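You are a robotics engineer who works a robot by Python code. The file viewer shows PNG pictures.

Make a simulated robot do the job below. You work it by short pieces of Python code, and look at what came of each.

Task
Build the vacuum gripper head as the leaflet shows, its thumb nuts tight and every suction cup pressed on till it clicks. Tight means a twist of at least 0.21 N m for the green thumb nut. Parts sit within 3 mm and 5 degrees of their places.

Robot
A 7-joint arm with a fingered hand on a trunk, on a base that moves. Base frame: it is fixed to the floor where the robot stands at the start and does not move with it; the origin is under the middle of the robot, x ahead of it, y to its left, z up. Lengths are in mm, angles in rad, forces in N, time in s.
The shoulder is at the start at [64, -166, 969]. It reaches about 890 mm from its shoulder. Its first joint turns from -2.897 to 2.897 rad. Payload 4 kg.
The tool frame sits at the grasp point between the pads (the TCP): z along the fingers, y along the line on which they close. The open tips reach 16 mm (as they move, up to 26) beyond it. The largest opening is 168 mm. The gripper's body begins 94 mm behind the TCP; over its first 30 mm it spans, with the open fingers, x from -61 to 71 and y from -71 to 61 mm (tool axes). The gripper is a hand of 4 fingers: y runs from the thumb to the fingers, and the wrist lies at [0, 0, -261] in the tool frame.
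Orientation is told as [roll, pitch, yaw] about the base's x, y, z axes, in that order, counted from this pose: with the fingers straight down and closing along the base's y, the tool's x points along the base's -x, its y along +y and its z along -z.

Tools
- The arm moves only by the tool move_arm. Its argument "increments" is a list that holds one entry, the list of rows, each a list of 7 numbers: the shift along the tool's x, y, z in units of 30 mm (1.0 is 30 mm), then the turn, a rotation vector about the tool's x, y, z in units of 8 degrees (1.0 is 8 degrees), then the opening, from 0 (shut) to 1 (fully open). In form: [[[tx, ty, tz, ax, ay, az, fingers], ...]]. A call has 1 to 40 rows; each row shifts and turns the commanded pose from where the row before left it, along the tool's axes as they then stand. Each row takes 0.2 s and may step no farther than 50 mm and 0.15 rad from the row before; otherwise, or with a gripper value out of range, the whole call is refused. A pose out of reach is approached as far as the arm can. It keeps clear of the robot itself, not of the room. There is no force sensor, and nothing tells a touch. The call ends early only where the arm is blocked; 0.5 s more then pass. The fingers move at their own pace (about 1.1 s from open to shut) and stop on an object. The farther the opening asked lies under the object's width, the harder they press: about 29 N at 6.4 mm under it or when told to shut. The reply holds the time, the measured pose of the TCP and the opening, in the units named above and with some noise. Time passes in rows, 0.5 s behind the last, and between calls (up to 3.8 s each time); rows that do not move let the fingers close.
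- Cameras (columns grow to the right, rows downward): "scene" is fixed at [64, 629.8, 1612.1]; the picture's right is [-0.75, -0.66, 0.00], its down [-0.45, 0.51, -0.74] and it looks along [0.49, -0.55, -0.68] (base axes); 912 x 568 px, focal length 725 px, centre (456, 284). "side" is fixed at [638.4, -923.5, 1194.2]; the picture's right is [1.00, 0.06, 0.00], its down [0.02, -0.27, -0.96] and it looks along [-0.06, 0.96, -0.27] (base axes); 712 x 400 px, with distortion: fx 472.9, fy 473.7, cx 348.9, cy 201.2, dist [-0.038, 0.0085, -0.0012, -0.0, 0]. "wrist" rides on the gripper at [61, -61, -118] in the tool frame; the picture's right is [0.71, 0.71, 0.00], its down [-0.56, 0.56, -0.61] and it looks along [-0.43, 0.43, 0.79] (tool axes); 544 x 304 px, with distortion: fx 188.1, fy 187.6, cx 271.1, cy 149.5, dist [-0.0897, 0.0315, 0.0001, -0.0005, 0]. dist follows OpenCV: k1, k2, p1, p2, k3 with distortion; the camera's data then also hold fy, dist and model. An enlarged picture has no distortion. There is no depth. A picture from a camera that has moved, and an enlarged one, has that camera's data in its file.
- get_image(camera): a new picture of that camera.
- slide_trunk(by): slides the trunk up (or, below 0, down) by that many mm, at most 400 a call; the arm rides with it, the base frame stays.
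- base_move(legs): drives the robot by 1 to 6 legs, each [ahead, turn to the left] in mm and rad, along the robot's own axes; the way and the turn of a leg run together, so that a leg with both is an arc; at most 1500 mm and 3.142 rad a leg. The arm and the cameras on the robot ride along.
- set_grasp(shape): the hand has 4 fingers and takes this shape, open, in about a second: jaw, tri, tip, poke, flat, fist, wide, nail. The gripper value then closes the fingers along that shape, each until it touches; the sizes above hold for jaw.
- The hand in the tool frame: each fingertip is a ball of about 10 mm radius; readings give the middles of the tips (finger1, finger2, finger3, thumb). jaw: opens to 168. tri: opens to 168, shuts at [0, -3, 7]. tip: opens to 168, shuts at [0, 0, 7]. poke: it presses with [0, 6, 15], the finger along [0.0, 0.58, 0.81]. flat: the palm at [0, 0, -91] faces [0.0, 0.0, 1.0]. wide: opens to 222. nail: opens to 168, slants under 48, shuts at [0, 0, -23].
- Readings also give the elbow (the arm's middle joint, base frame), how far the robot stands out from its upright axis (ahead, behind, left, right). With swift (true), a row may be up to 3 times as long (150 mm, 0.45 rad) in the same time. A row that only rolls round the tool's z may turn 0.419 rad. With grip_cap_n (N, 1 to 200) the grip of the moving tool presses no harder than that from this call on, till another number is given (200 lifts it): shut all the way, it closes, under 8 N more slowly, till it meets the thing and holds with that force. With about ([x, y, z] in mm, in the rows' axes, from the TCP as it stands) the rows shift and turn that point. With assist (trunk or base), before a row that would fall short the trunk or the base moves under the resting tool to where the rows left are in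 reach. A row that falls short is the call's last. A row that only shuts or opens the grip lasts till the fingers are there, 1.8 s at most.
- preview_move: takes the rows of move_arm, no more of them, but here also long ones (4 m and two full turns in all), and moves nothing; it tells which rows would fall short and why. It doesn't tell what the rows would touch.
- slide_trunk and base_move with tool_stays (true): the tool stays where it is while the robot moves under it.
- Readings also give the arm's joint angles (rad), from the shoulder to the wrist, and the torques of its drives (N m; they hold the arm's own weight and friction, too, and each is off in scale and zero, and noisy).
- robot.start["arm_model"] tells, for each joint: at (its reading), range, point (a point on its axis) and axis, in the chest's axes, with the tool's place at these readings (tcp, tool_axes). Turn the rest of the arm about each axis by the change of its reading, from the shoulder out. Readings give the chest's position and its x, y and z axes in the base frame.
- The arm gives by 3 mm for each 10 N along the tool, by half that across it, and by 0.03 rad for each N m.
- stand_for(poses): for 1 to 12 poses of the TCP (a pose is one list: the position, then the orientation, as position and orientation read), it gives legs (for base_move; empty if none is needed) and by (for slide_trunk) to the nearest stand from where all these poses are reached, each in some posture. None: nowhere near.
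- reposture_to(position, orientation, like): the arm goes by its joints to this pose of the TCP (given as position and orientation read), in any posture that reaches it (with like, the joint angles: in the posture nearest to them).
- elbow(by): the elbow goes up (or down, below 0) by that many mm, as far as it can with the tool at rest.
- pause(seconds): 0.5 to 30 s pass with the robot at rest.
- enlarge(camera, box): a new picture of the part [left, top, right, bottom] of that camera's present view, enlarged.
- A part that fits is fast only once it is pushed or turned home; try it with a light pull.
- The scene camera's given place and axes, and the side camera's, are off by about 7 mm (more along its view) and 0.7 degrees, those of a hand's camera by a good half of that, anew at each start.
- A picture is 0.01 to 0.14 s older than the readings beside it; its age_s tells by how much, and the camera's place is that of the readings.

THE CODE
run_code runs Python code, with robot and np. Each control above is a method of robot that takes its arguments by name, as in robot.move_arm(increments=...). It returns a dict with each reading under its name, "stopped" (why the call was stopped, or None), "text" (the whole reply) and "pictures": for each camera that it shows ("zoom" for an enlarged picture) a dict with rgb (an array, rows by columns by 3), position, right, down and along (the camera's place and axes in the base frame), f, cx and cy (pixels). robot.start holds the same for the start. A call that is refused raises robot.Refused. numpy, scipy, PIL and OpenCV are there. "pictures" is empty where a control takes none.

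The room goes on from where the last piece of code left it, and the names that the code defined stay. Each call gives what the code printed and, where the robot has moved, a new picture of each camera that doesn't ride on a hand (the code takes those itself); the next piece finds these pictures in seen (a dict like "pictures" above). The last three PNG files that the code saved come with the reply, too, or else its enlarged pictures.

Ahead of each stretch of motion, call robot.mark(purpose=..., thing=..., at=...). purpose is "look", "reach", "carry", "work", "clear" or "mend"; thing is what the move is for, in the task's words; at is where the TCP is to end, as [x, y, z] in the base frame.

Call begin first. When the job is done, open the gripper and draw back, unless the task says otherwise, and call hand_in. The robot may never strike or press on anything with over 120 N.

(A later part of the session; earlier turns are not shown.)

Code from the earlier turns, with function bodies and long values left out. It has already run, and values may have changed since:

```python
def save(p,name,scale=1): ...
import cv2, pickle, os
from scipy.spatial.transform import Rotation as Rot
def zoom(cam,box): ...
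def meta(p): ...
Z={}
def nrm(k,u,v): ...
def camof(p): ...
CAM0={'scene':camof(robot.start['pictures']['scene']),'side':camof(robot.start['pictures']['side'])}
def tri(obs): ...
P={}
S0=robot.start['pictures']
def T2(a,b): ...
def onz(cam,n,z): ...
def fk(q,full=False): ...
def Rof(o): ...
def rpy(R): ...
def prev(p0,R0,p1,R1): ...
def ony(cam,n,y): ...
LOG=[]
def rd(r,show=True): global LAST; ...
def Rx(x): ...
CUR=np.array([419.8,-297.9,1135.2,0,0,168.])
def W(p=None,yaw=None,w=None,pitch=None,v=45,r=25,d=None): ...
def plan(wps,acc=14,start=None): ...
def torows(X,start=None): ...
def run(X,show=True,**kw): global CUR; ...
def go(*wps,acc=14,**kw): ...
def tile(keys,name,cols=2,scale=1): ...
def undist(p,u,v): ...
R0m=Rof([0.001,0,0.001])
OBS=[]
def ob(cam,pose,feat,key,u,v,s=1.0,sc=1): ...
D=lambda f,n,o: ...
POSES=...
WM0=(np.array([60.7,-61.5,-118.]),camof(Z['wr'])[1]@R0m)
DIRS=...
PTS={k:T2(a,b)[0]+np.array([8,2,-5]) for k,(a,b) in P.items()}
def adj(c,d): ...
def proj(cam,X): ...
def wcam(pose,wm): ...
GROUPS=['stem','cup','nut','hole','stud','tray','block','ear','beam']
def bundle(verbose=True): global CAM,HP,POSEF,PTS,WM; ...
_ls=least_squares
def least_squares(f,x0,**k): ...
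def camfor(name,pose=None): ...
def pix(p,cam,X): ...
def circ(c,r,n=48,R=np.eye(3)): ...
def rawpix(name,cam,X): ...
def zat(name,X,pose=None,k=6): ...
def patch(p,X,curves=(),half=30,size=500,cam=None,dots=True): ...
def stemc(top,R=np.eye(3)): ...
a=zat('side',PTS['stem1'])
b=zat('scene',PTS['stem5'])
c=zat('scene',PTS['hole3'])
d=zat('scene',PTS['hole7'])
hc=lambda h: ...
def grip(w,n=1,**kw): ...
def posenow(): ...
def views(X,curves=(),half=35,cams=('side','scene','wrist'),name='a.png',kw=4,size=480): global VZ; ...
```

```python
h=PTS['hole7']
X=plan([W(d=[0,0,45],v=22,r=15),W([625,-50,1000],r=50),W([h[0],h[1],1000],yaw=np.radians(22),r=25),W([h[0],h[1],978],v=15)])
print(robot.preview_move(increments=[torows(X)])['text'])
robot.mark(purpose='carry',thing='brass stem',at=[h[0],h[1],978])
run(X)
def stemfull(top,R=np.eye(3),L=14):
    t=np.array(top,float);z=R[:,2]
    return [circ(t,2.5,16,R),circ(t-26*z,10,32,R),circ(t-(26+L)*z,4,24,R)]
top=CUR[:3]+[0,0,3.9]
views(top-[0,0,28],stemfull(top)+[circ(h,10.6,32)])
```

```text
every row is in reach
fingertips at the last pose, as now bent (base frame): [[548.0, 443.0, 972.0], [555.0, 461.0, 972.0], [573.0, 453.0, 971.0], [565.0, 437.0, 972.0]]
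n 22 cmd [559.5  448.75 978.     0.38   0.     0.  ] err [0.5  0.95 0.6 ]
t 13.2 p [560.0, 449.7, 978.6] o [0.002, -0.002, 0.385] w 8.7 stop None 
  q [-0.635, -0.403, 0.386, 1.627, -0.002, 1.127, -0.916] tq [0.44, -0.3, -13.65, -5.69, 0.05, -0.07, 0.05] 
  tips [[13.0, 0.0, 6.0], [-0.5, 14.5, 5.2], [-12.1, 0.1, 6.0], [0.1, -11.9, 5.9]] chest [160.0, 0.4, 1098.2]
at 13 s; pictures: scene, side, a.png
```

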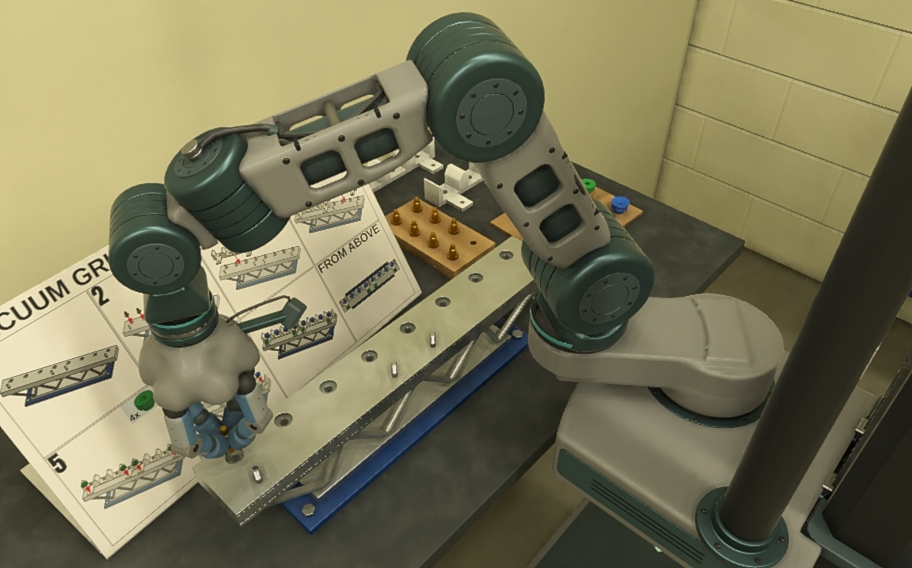

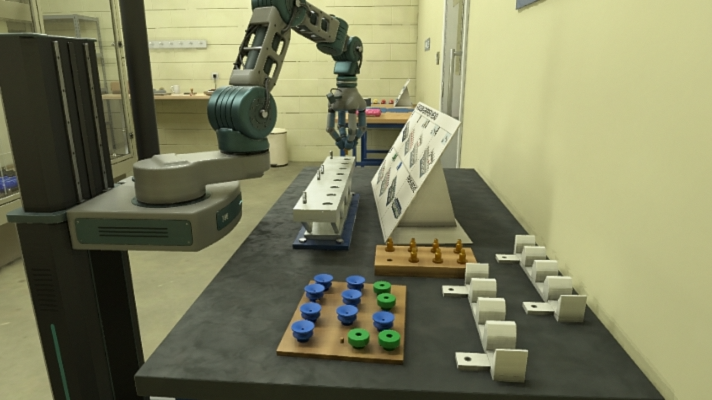

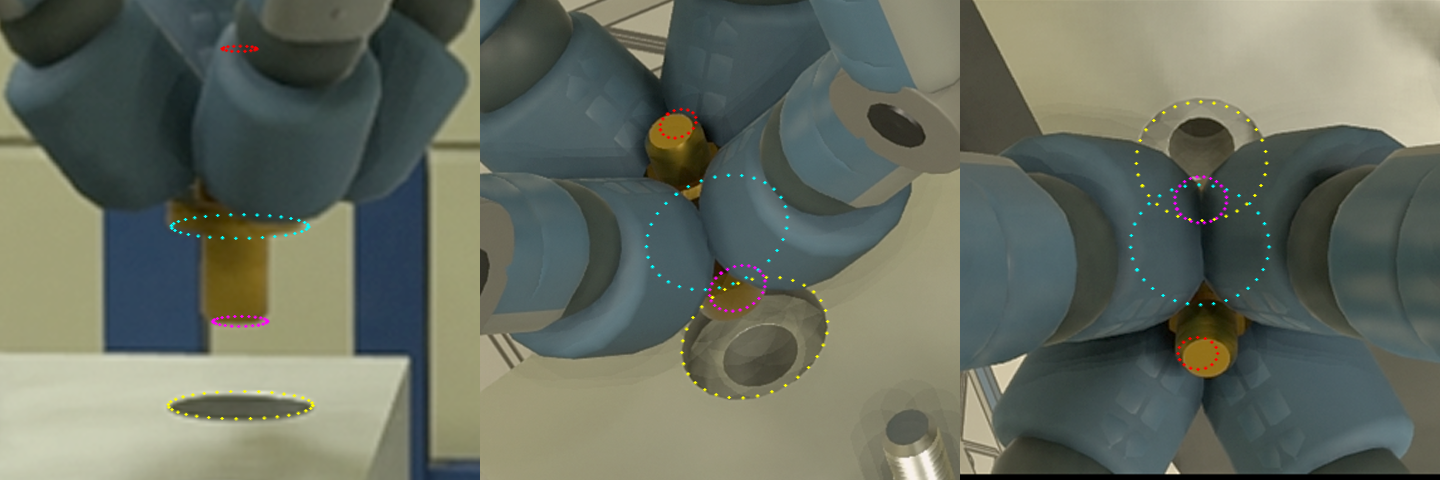

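```python
def stemfull(top,R=np.eye(3),L=14):
    t=np.array(top,float);z=R[:,2]
    return [circ(t,2.8,16,R),circ(t-26*z,10,32,R),circ(t-(25+L)*z,5,24,R)]
def reviews(X,curves,half=16,size=480,name='a.png',cams=None):
    tile([patch(VZ[c],X,curves,half,size) for c in (cams or VZ)],name,3)
top=CUR[:3]+[-0.6,1.0,3.9]
tile([patch(VZ['side'],top-[0,0,38],stemfull(top)+[circ(h,10.6,32)],18,480),patch(VZ['scene'],top-[0,0,42],stemfull(top)+[circ(h-[0,0,4.3],5.4,32)],14,480),patch(VZ['scene'],top,stemfull(top),14,480),patch(VZ['wrist'],top,stemfull(top),14,480),patch(VZ['wrist'],h,[circ(h,10.6,32),circ(h-[0,0,4.3],5.4,32)],14,480)],'a.png',3)
```

```text
at 13 s; pictures: a.png
```

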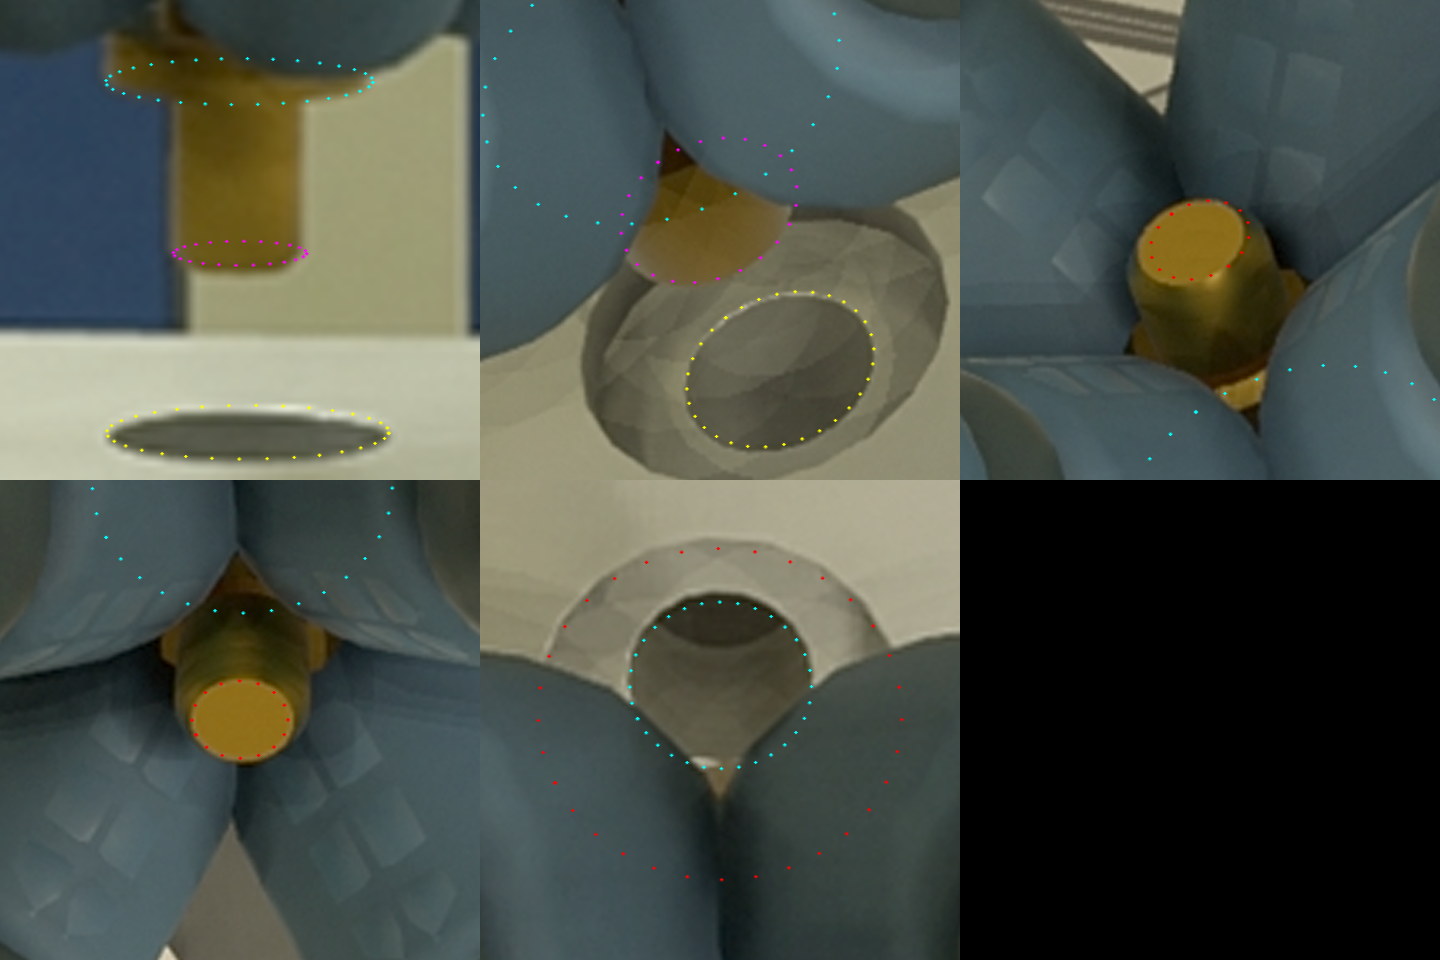

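```python
t=h[:2]+[0.65,-1.0]
robot.mark(purpose='carry',thing='brass stem',at=[t[0],t[1],946.6])
go(W([t[0],t[1],970],v=8,r=2),W([t[0],t[1],946.6],v=6))
top=h+[0,0,22]
views(top-[0,0,12],stemc(top),half=25)
```

```text
n 6 cmd [560.15 447.75 946.6    0.38   0.     0.  ] err [1.65 1.15 0.8 ]
t 14.9 p [561.8, 448.9, 947.4] o [0.004, -0.004, 0.383] w 8.8 stop None 
  q [-0.625, -0.415, 0.422, 1.682, 0.0, 1.031, -0.915] tq [-0.2, -0.59, -12.17, -4.29, -0.07, 0.22, 0.05] 
  tips [[14.2, -0.1, 6.8], [-0.5, 14.5, 5.2], [-13.1, -0.9, 6.8], [0.1, -11.9, 5.9]] chest [160.1, 0.2, 1098.3]
at 15 s; pictures: scene, side, a.png
```

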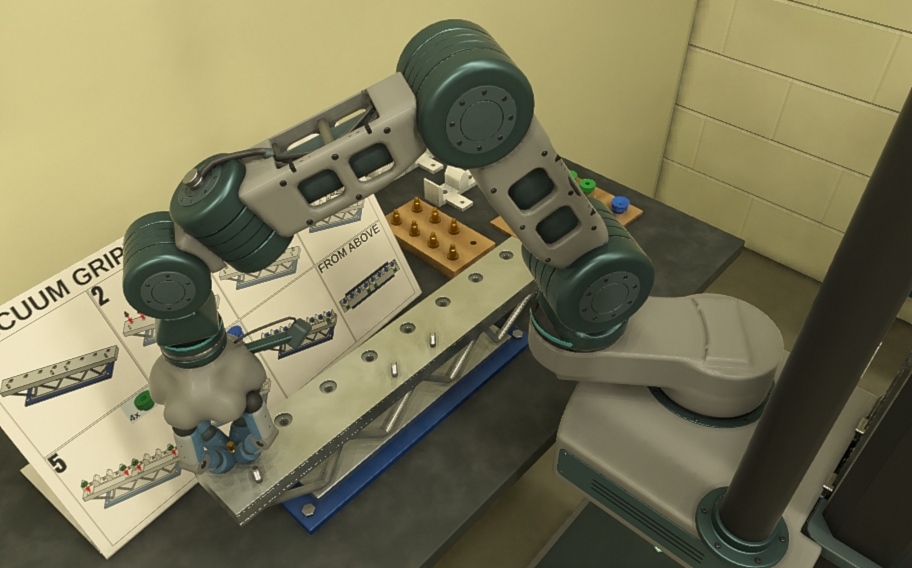

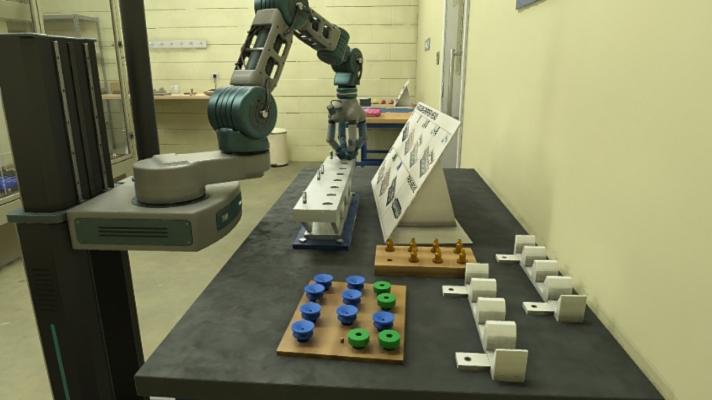

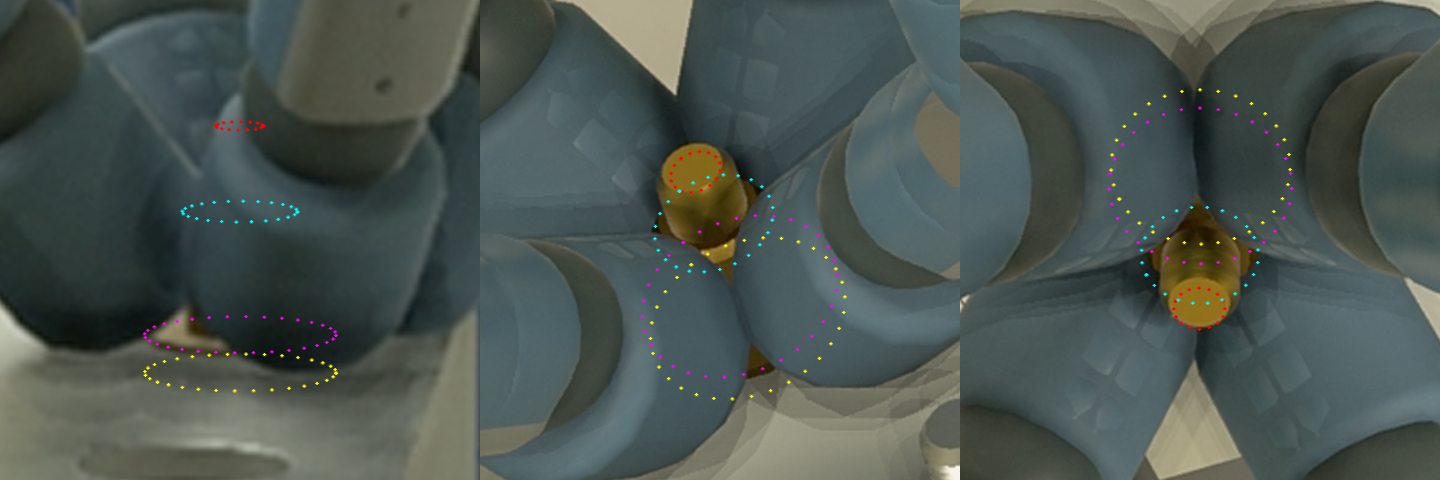

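```python
def pose_err(): return np.array(LAST['position'])-CUR[:3]
def yaw_for(h): return np.arctan2(CAM['scene'][0][1]-h[1],CAM['scene'][0][0]-h[0])-np.radians(135)
def fetch_stem(i):
    s=PTS['stem%d'%i];g=[s[0]-0.2,s[1]+0.0,863.3]
    here=CUR[:3].copy()
    robot.mark(purpose='clear',thing='brass stem',at=[here[0],here[1],990])
    grip(23,show=False)
    wp=[W([here[0],here[1],992],v=30,r=22)]
    if here[1]>60: wp.append(W([605,-10,992],r=50,yaw=np.radians(40)))
    wp+=[W([g[0],g[1],925 if g[0]>740 else 945],yaw=np.radians(45),r=35),W([g[0],g[1],885],v=25,r=5),W(g,v=11)]
    X=plan(wp);k=int(np.argmax(X[:,2]>here[2]+25))+1
    robot.mark(purpose='reach',thing='brass stem',at=g)
    run(X,show=False);print('at stem',pose_err(),LAST['joint angles'])
    grip(0,grip_cap_n=12,show=False);print('grip',LAST['width'],LAST['fingertips'])
    assert 6.5<LAST['width']<13
def carry_stem(j,off=(0,0)):
    global top,h
    h=PTS['hole%d'%j];t=h[:2]+off;y=yaw_for(h)
    wp=[W(d=[0,0,50],v=24,r=15)]
    if j>1: wp+=[W([610,-25,1000],r=50),W([t[0],t[1],1000],yaw=y,r=25)]
    else: wp+=[W([640,CUR[1]*0.6+0.4*t[1]-10,1000],r=40),W([t[0],t[1],1000],yaw=y,r=25)]
    wp+=[W([t[0],t[1],976],v=15)]
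    robot.mark(purpose='carry',thing='brass stem',at=[t[0],t[1],976])
    go(*wp,show=False);print('hover',CUR,pose_err(),LAST['width'],LAST['joint angles'])
    top=np.r_[h[:2],CUR[2]+3.9]
    for c in ('side','scene','wrist'): VZ[c]=zat(c,top-[0,0,28],posenow(),k=4 if c=='wrist' else 6)
    showstem(top)
def showstem(top):
    tile([patch(VZ['side'],top-[0,0,40],stemfull(top)+[circ(h,10.6,32)],16,480),patch(VZ['scene'],top-[0,0,42],stemfull(top)+[circ(h-[0,0,4.3],5.4,32)],16,480),patch(VZ['wrist'],top-[0,0,25],stemfull(top)[:1]+[circ(h,10.6,32),circ(h-[0,0,4.3],5.4,32)],26,480)],'a.png',3)
def imgoff(cam,X,du,dv,half=16,size=480):
    "horizontal world shift that explains a patch shift (du,dv)"
    c=VZ[cam]['cam'];X=np.array(X,float);dep=(X-c[0])@c[1][2]
    J=np.array([(proj(c,X+e)-proj(c,X))*dep for e in np.eye(3)[:2]]).T
    return np.linalg.solve(J,np.array([du,dv])*2*half/size)
fetch_stem(1);carry_stem(6,(0.5,-0.8))
```

```text
at stem [ 1.29 -0.35  0.4 ] [0.438, -0.368, 0.421, 2.04, 0.0, 0.681, -2.426]
grip 7.2 [[11.8, 0.9, 6.6], [0.3, 14.5, 7.1], [-12.8, 0.2, 5.5], [-0.3, -11.4, 5.1]]
hover [558.49 381.04 976.     0.31   0.     0.  ] [1.11 0.96 1.3 ] 7.3 [-0.555, -0.419, 0.197, 1.892, -0.007, 1.051, -0.899]
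at 28 s; pictures: scene, side, a.png
```

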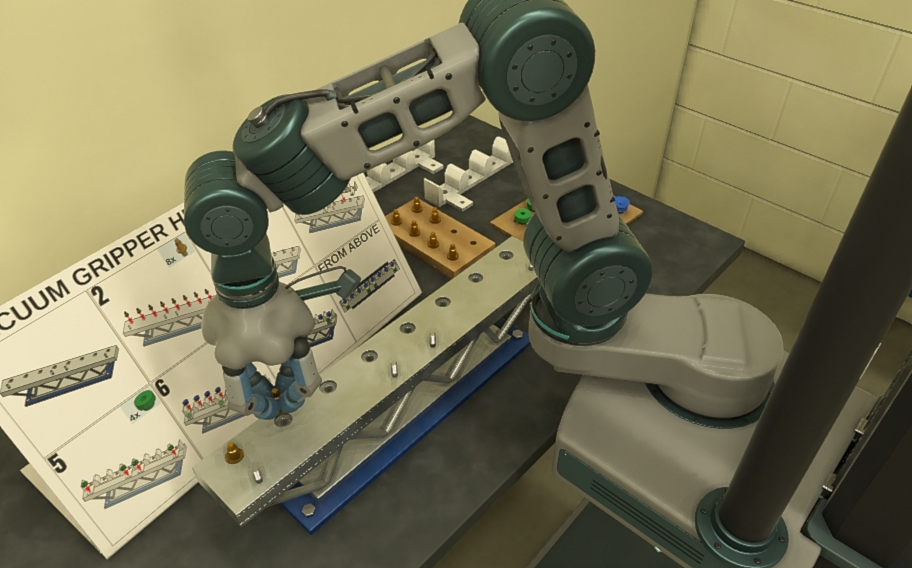

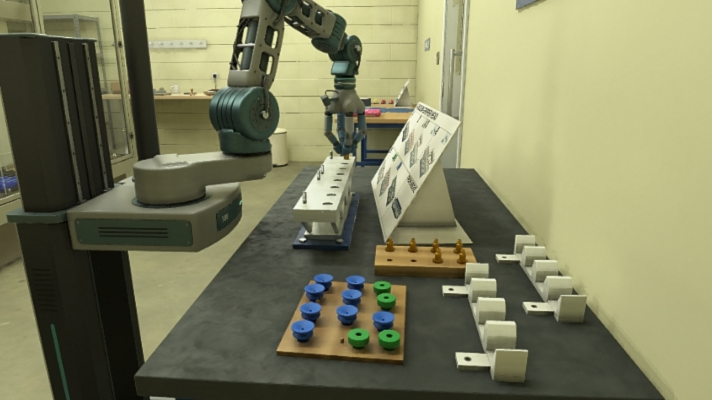

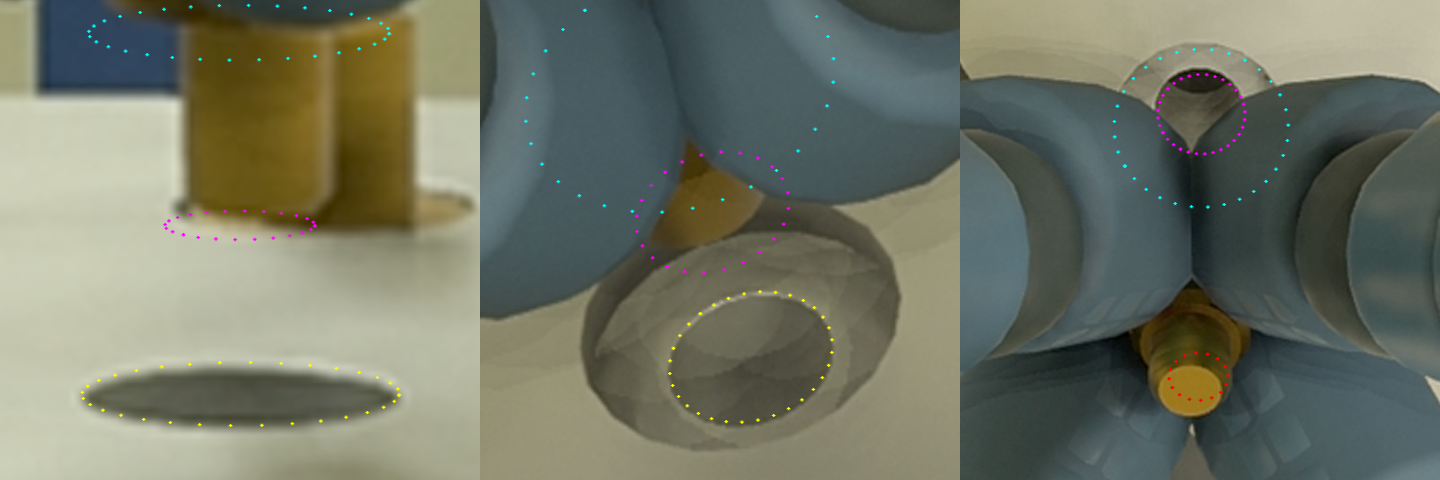

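```python
def off3(X,sh,half=16,size=480):
    A=[];b=[];X=np.array(X,float)
    for cam,(du,dv) in sh.items():
        c=VZ[cam]['cam'];dep=(X-c[0])@c[1][2]
        A.append(np.array([(proj(c,X+e)-proj(c,X))*dep for e in np.eye(3)]).T);b.append(np.array([du,dv])*2*half/size)
    A=np.vstack(A);b=np.concatenate(b);d=np.linalg.lstsq(A,b,rcond=None)[0];print('offset',d,'res',A@d-b);return d
d=off3(top-[0,0,39],{'side':(19,-22),'scene':(-20,-27)})
showstem(top+d)
```

```text
offset [1.41 0.07 1.58] res [ 0.14 -0.09  0.12  0.12]
at 28 s; pictures: a.png
```

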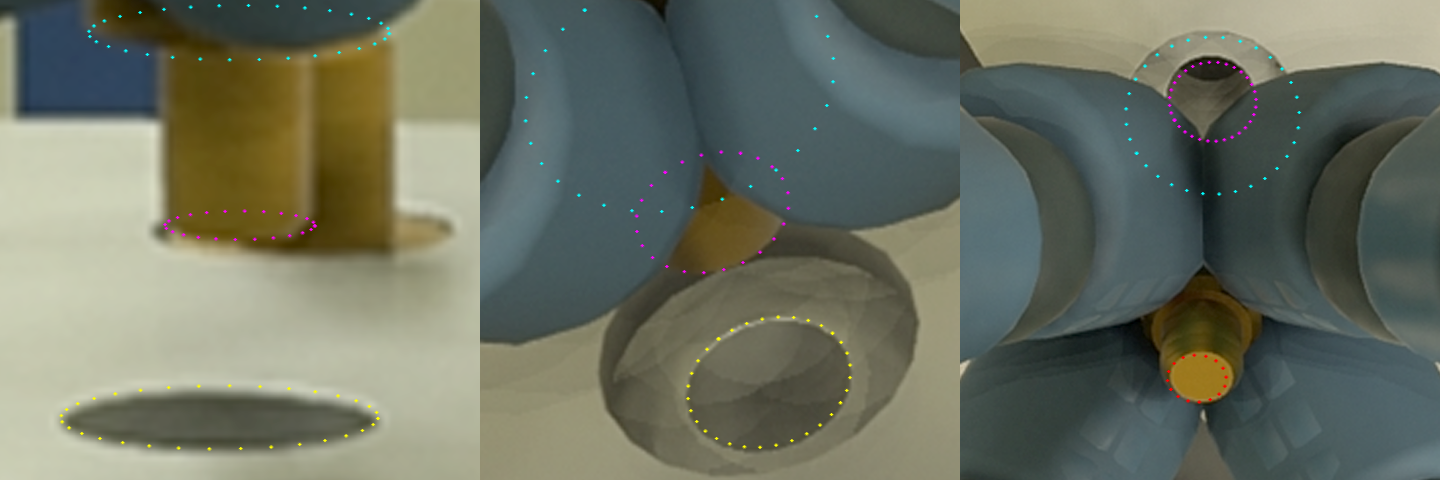

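```python
def seat_stem(d):
    t=CUR[:2]-d[:2];z=max(945.6,CUR[2]-(top[2]+d[2]-951.5)-0.5)
    robot.mark(purpose='carry',thing='brass stem',at=[t[0],t[1],z])
    go(W([t[0],t[1],CUR[2]-6],v=8,r=2),W([t[0],t[1],z],v=6),show=False)
    e=pose_err();print('seat',CUR,e,LAST['joint torques'],LAST['width'])
    p=zat('scene',h+[0,0,10],posenow());p2=zat('wrist',h+[0,0,10],posenow(),4)
    tile([patch(q,h+[0,0,12],stemc(h+[0,0,22])[:2],20,300) for q in (p,p2)],'s.png')
    assert e[2]<2.8
seat_stem(np.array([1.35,0.07,1.58]))
fetch_stem(2);carry_stem(5,(-0.5,-0.8))
```

```text
seat [557.14 380.97 945.6    0.31   0.     0.  ] [-0.54 -0.17  2.2 ] [-0.27, -0.03, -9.46, -4.42, -0.08, -0.03, 0.04] 7.1
at stem [ 0.39 -1.03  0.5 ] [0.41, -0.33, 0.545, 1.827, 0.0, 0.775, -2.438]
grip 8.6 [[12.3, 0.2, 5.7], [0.1, 12.3, 7.0], [-13.2, 0.0, 6.2], [-0.2, -12.3, 5.8]]
hover [555.96 314.12 976.     0.21   0.     0.  ] [-0.36 -0.02  0.2 ] 8.9 [-0.485, -0.414, 0.019, 2.119, 0.002, 1.004, -0.881]
at 42 s; pictures: scene, side, s.png, a.png
```

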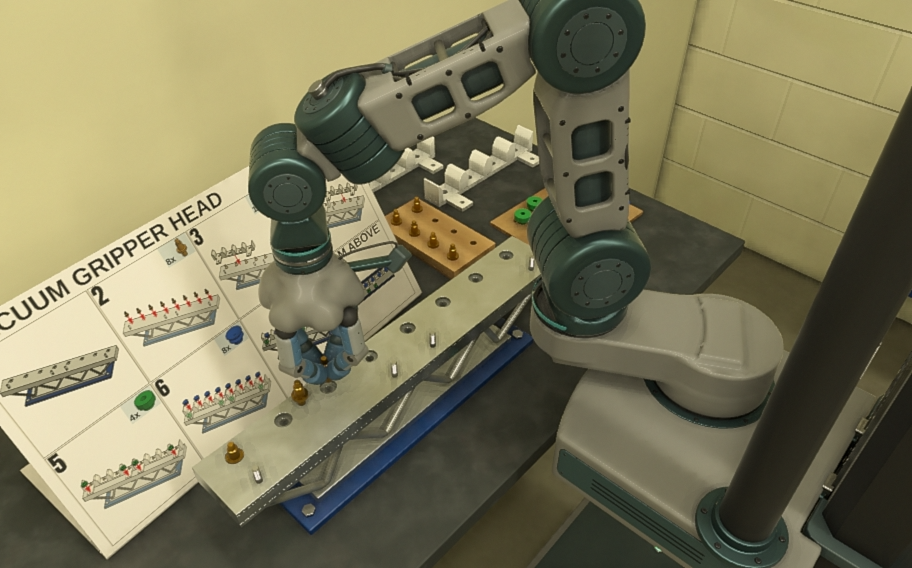

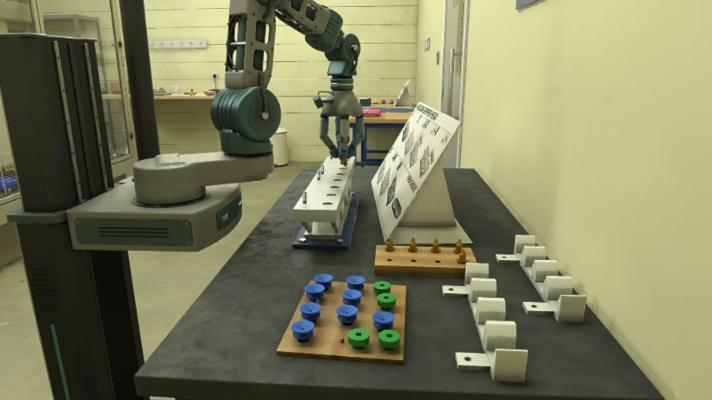

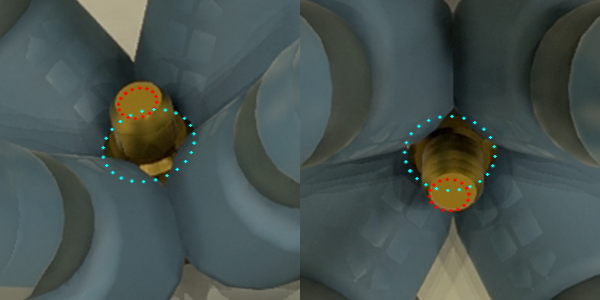

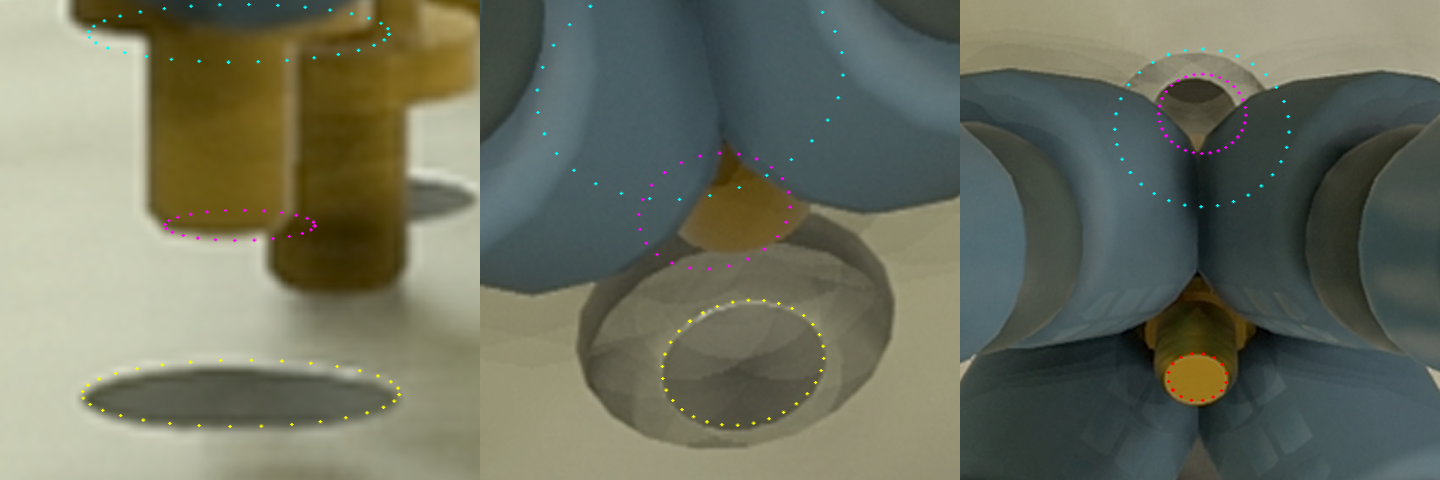

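```python
for l in LOG[-12:]: print(l['clock'],l['position'],l['width'],l.get('cmd'),l['fingertips'])
Z['a']=zoom('scene',[225,350,377,445]);Z['b']=zoom('side',[290,135,409,202])
```

```text
8.3 [671.9, -92.7, 863.5] 8.3 [671.8  -92.7  863.5   -0.79   0.     0.  ] [[13.5, 0.1, 5.9], [-0.5, 14.5, 5.2], [-13.0, -0.4, 7.0], [0.1, -11.9, 5.9]]
13.2 [560.0, 449.7, 978.6] 8.7 [559.5  448.75 978.     0.38   0.     0.  ] [[13.0, 0.0, 6.0], [-0.5, 14.5, 5.2], [-12.1, 0.1, 6.0], [0.1, -11.9, 5.9]]
14.9 [561.8, 448.9, 947.4] 8.8 [560.15 447.75 946.6    0.38   0.     0.  ] [[14.2, -0.1, 6.8], [-0.5, 14.5, 5.2], [-13.1, -0.9, 6.8], [0.1, -11.9, 5.9]]
16.2 [560.5, 447.6, 946.0] 25.4 [560.15 447.75 946.6    0.38   0.    23.  ] [[16.4, 0.1, 4.2], [-0.2, 15.5, 3.9], [-16.8, -1.0, 4.0], [-0.3, -19.7, 4.8]]
21.7 [718.2, -94.6, 863.7] 22.5 [716.91 -94.25 863.3    0.79   0.    23.  ] [[20.8, 0.5, 7.4], [-0.1, 21.0, 7.4], [-21.2, 0.3, 7.3], [0.6, -20.4, 7.1]]
22.8 [718.1, -94.7, 863.6] 7.2 [716.91 -94.25 863.3    0.79   0.     0.  ] [[11.8, 0.9, 6.6], [0.3, 14.5, 7.1], [-12.8, 0.2, 5.5], [-0.3, -11.4, 5.1]]
27.5 [559.6, 382.0, 977.3] 7.3 [558.49 381.04 976.     0.31   0.     0.  ] [[11.5, -0.3, 6.6], [-0.2, 13.1, 6.3], [-12.8, 0.2, 5.5], [-0.3, -11.4, 5.1]]
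29.2 [556.6, 380.8, 947.8] 7.1 [557.14 380.97 945.6    0.31   0.     0.  ] [[11.4, -0.3, 6.9], [-0.2, 13.1, 6.3], [-12.8, 0.2, 5.5], [0.4, -12.1, 7.4]]
30.5 [558.7, 380.1, 946.0] 27.5 [557.14 380.97 945.6    0.31   0.    23.  ] [[16.7, 0.0, 4.0], [0.3, 17.1, 4.3], [-18.2, 0.0, 3.6], [0.4, -19.5, 5.1]]
36.0 [762.4, -97.1, 863.8] 23.4 [762.01 -96.07 863.3    0.79   0.    23.  ] [[21.7, 0.3, 6.6], [-0.1, 21.9, 7.1], [-21.1, -0.1, 6.3], [-0.4, -21.3, 6.1]]
37.4 [762.4, -96.7, 863.9] 8.6 [762.01 -96.07 863.3    0.79   0.     0.  ] [[12.3, 0.2, 5.7], [0.1, 12.3, 7.0], [-13.2, 0.0, 6.2], [-0.2, -12.3, 5.8]]
41.8 [555.6, 314.1, 976.2] 8.9 [555.96 314.12 976.     0.21   0.     0.  ] [[12.3, 0.2, 5.7], [0.1, 12.3, 7.0], [-13.2, 0.0, 6.2], [-0.2, -12.3, 5.8]]
at 42 s; pictures: 110_zoom.png, 111_zoom.png
```

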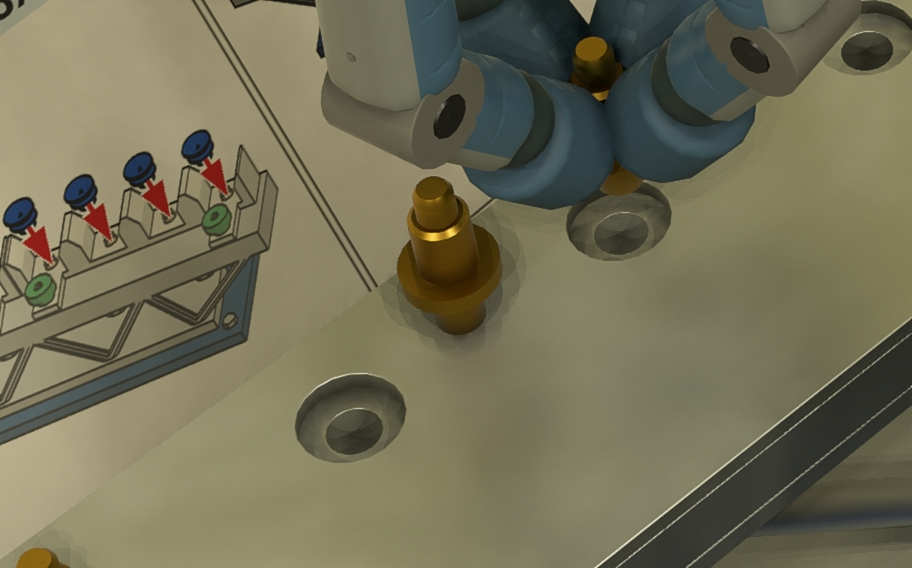

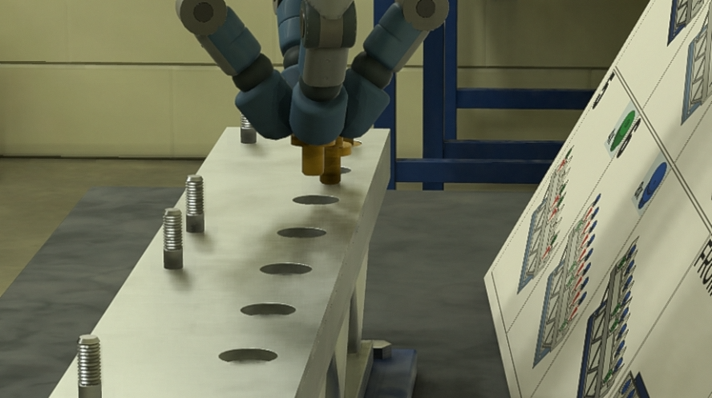

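```python
loose=onz(CAM['scene'],nrm('a',431,187),969.5);print('loose',loose)
d=off3(top-[0,0,39],{'side':(-16,-10),'scene':(22,-17)})
inh=top+d-CUR[:3];print(inh)
tile([patch(zat('scene',loose-[0,0,20]),loose-[0,0,20],stemfull(loose),25)],'s.png')
h=PTS['hole4'];t=h[:2]-inh[:2]
robot.mark(purpose='mend',thing='brass stem',at=[t[0],t[1],976])
go(W([t[0],t[1],976],yaw=yaw_for(h),v=25))
top=CUR[:3]+inh
for c in ('side','scene','wrist'): VZ[c]=zat(c,top-[0,0,28],posenow(),k=4 if c=='wrist' else 6)
showstem(top)
```

```text
loose [560.51 352.23 969.5 ]
offset [-0.87 -1.44  1.03] res [ 0.09 -0.06  0.08  0.07]
[-0.37 -0.64  4.93]
n 5 cmd [555.29 248.61 976.     0.12   0.     0.  ] err [-0.09 -1.11 -0.2 ]
t 43.1 p [555.2, 247.5, 975.8] o [0.001, 0.001, 0.121] w 8.8 stop None 
  q [-0.384, -0.414, -0.138, 2.286, -0.003, 0.993, -0.892] tq [0.03, 0.02, -6.05, -5.84, 0.03, 0.09, 0.03] 
  tips [[12.3, 0.2, 5.7], [-0.1, 12.9, 5.9], [-13.2, 0.0, 6.2], [-0.2, -12.3, 5.8]] chest [161.5, -0.3, 1098.9]
at 43 s; pictures: scene, side, s.png, a.png
```

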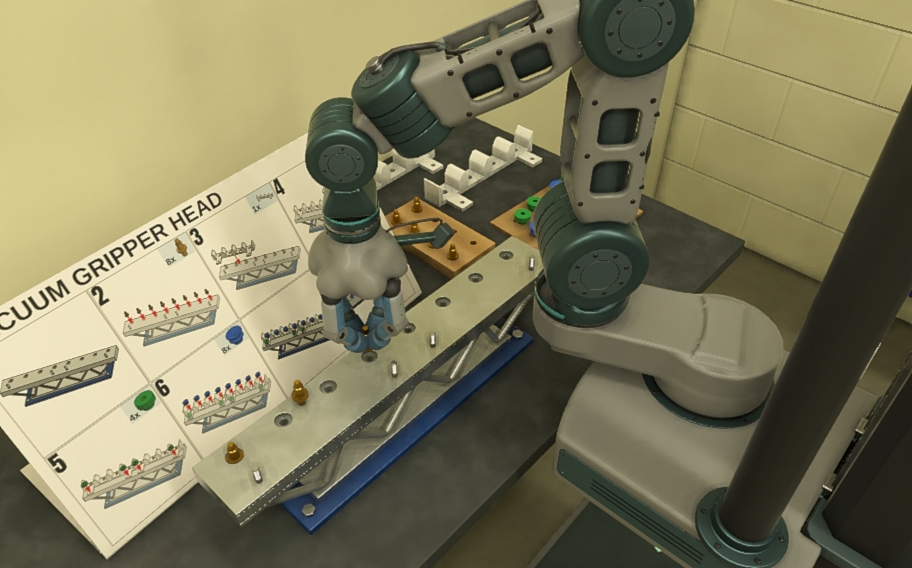

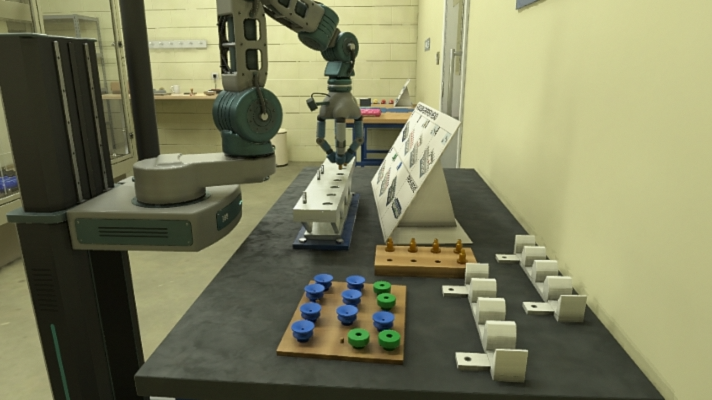

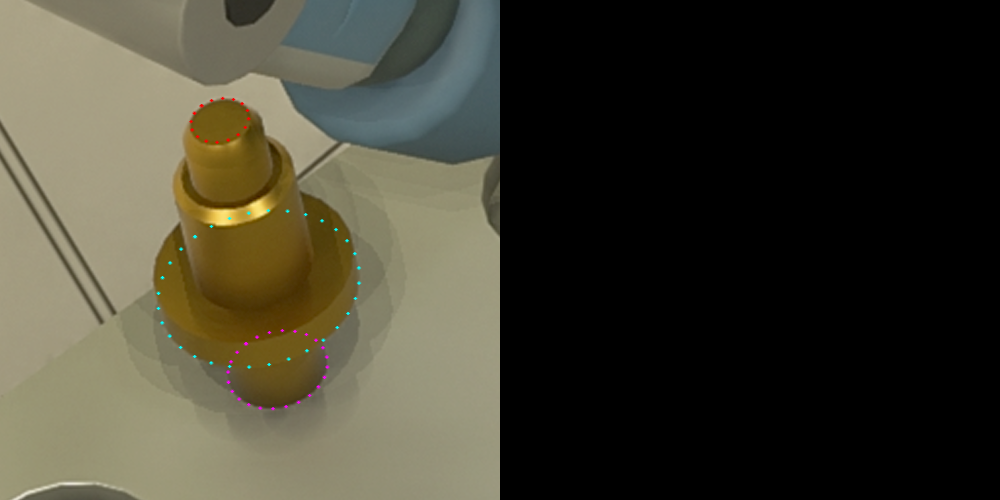

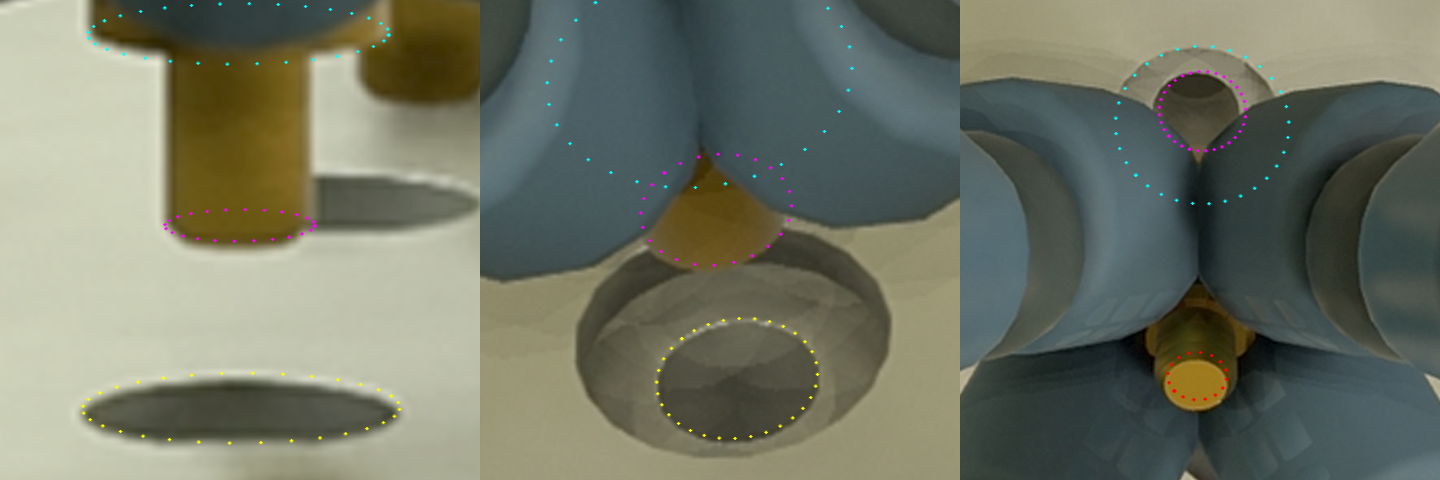

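```python
def seat_stem(d,yaw=None):
    t=CUR[:2]-d[:2];z=949.8
    robot.mark(purpose='carry',thing='brass stem',at=[t[0],t[1],z])
    go(W([t[0],t[1],CUR[2]-11],v=25 if yaw is not None else 8,r=2,yaw=yaw),W([t[0],t[1],z],v=6),show=False)
    e=pose_err();print('seat',CUR,e,LAST['joint torques'],LAST['width'])
    assert e[2]<2.5
    robot.mark(purpose='clear',thing='brass stem',at=[t[0],t[1],992])
    grip(34,show=False);print('open',LAST['width'],LAST['fingertips'])
    p=zat('scene',h+[0,0,10],posenow());p2=zat('wrist',h+[0,0,10],posenow(),4)
    tile([patch(q,h+[0,0,12],stemc(h+[0,0,22])[:3],25,400) for q in (p,p2)],'s.png')
seat_stem(np.array([-0.1,0.1,0]),yaw=np.radians(35))
```

```text
seat [555.39 248.51 949.8    0.61   0.     0.  ] [-0.79  0.39  0.9 ] [-0.28, -0.1, -7.28, -5.21, 0.07, -0.12, 0.07] 8.7
open 35.3 [[25.8, 0.4, 6.2], [0.2, 26.9, 7.0], [-27.1, -0.2, 6.6], [-0.3, -26.8, 6.4]]
at 47 s; pictures: scene, side, s.png
```

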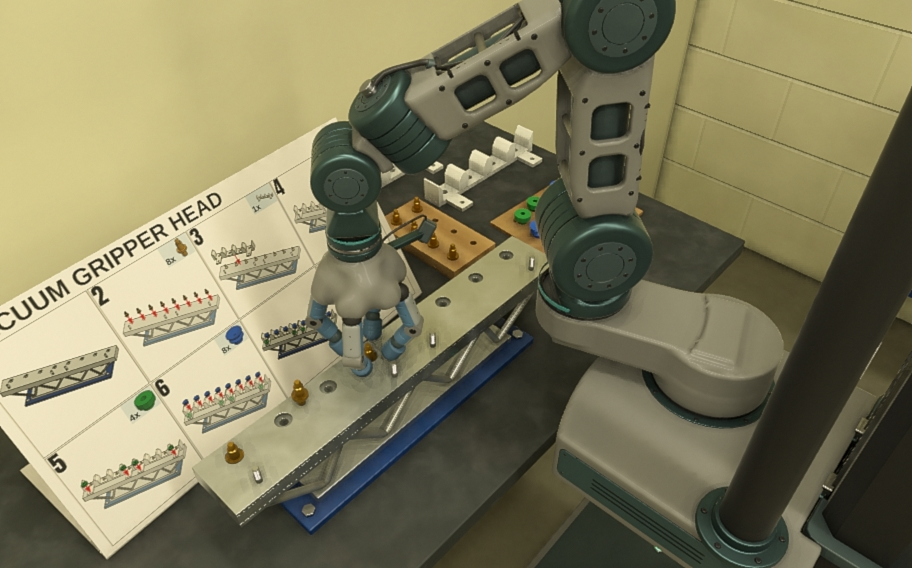

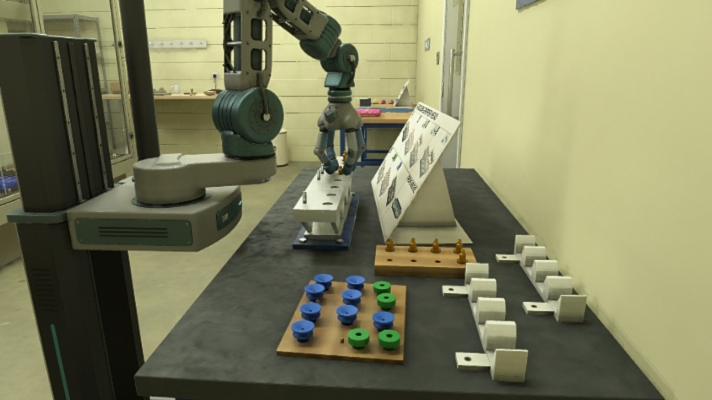

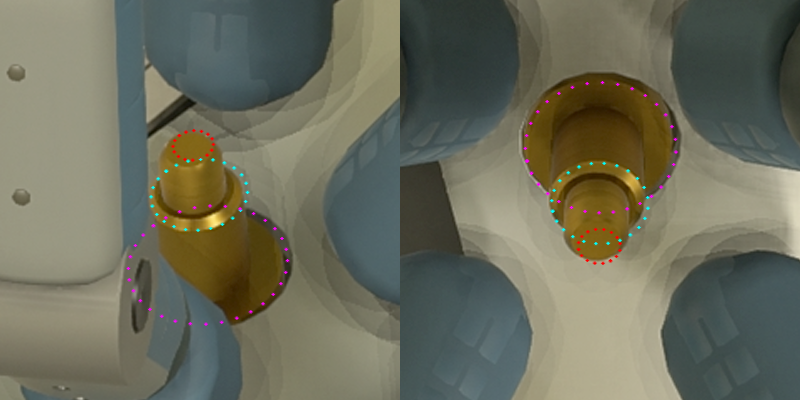

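```python
h=PTS['hole6'];y=yaw_for(h)
g=[loose[0],loose[1],965.6]
robot.mark(purpose='mend',thing='brass stem',at=g)
go(W([CUR[0],CUR[1],1003],v=25,r=18),W([g[0],g[1],1003],yaw=y,r=12,w=30),W(g,v=10),show=False)
print(pose_err(),LAST['fingertips'])
grip(0,grip_cap_n=12,show=False);print('grip',LAST['width'],LAST['fingertips'])
assert 6<LAST['width']<13
robot.mark(purpose='mend',thing='brass stem',at=[h[0],h[1],976])
go(W(d=[0,0,10.4],v=12,r=5),W([h[0],h[1],976],v=15))
top=np.r_[h[:2],CUR[2]+3.9]
for c in ('side','scene','wrist'): VZ[c]=zat(c,top-[0,0,28],posenow(),k=4 if c=='wrist' else 6)
showstem(top)
```

```text
[ 1.39 -0.23  1.  ] [[23.5, 0.2, 6.7], [0.2, 25.7, 7.5], [-23.7, 0.0, 6.2], [-0.5, -24.4, 5.6]]
grip 9.5 [[12.3, 0.2, 6.5], [0.0, 11.7, 6.2], [-13.9, 0.2, 7.3], [0.3, -13.1, 6.0]]
n 4 cmd [557.99 381.84 976.     0.31   0.     0.  ] err [-1.29 -0.54  1.1 ]
t 52.5 p [556.7, 381.3, 977.1] o [0.002, 0.0, 0.313] w 9.5 stop None 
  q [-0.578, -0.398, 0.192, 1.902, -0.003, 1.047, -0.906] tq [0.04, 0.12, -11.29, -5.58, -0.14, -0.07, 0.07] 
  tips [[12.3, 0.2, 6.5], [0.0, 11.7, 6.2], [-13.9, 0.2, 7.3], [0.3, -13.1, 6.0]] chest [161.6, -0.1, 1098.9]
at 53 s; pictures: scene, side, a.png
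```

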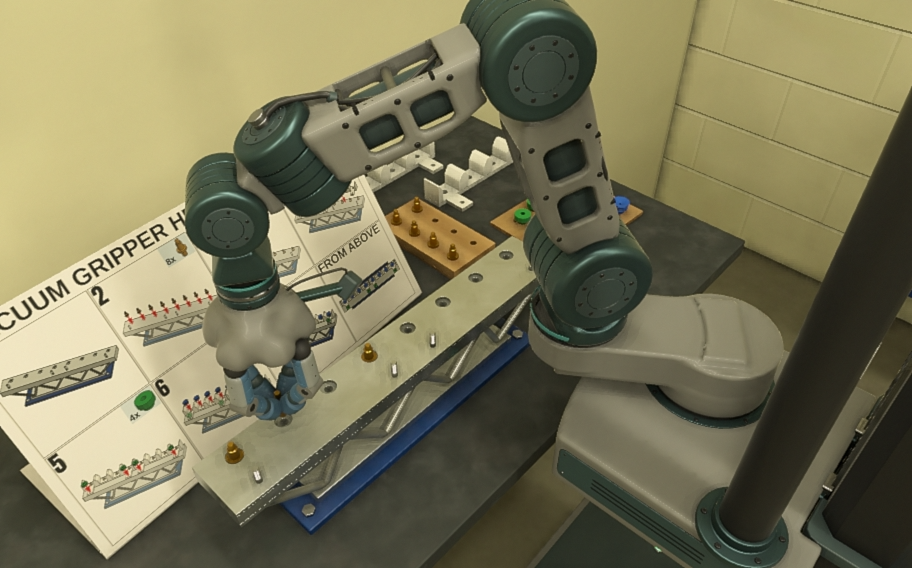

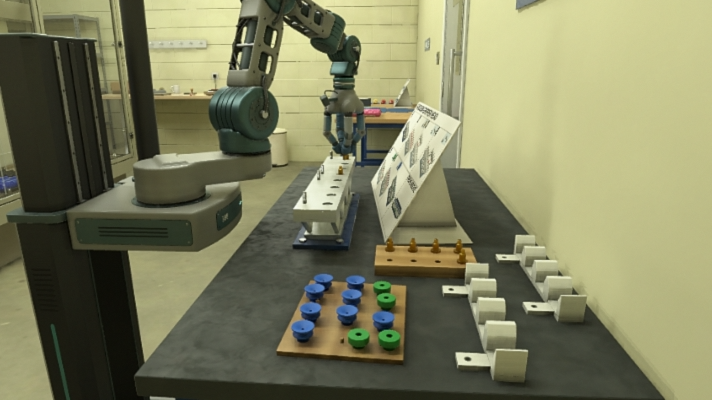

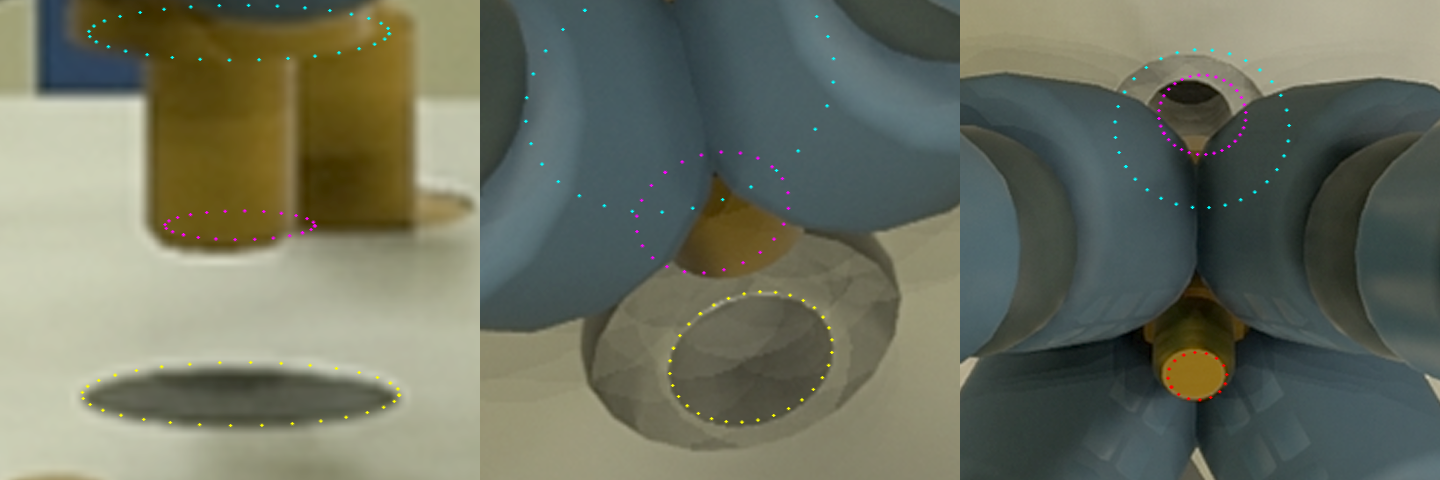

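```python
def fetch_stem(i):
    s=PTS['stem%d'%i];g=[s[0]-0.4,s[1]+0.3,863.8]
    here=CUR[:3].copy()
    assert min(np.hypot(t[0],t[1]) for t in LAST['fingertips'])>23
    wp=[W([here[0],here[1],998],v=30,r=20)]
    if here[1]>60: wp.append(W([605,-10,998],r=50,yaw=np.radians(40),w=28))
    else: wp.append(W([615,(here[1]+g[1])/2-10,998],r=40,yaw=np.radians(40),w=28))
    wp+=[W([g[0],g[1],925 if g[0]>740 else 945],yaw=np.radians(45),r=35,w=23),W([g[0],g[1],885],v=25,r=5),W(g,v=11)]
    X=plan(wp);k=int(np.argmax(X[:,2]>here[2]+25))+1
    robot.mark(purpose='reach',thing='brass stem',at=g)
    run(X,show=False);print('at stem',pose_err(),LAST['joint angles'])
    grip(0,grip_cap_n=12,show=False);print('grip',LAST['width'],LAST['fingertips'])
    assert 6<LAST['width']<13
d=off3(top-[0,0,39],{'side':(-18,4),'scene':(15,5)})
seat_stem(d)
fetch_stem(3);carry_stem(5,(0.3,0))
```

```text
offset [-1.1  -0.45 -0.14] res [ 0.08 -0.05  0.07  0.07]
seat [559.08 382.29 949.8    0.31   0.     0.  ] [ 0.72 -0.29  0.3 ] [0.22, 0.07, -11.65, -5.59, 0.12, -0.05, 0.05] 9.5
open 34.0 [[26.3, 0.0, 7.2], [0.5, 25.4, 6.6], [-27.0, 0.4, 6.9], [0.6, -26.4, 7.1]]
at stem [-0.33  0.66  0.8 ] [0.363, -0.274, 0.668, 1.6, 0.003, 0.876, -2.445]
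grip 7.5 [[11.7, -0.3, 6.0], [-0.1, 14.1, 6.8], [-13.3, 0.8, 6.6], [0.6, -10.8, 5.9]]
hover [556.76 314.92 976.     0.21   0.     0.  ] [-0.26  0.48  1.2 ] 6.4 [-0.494, -0.4, 0.021, 2.114, 0.002, 1.005, -0.885]
at 67 s; pictures: scene, side, s.png, a.png
```

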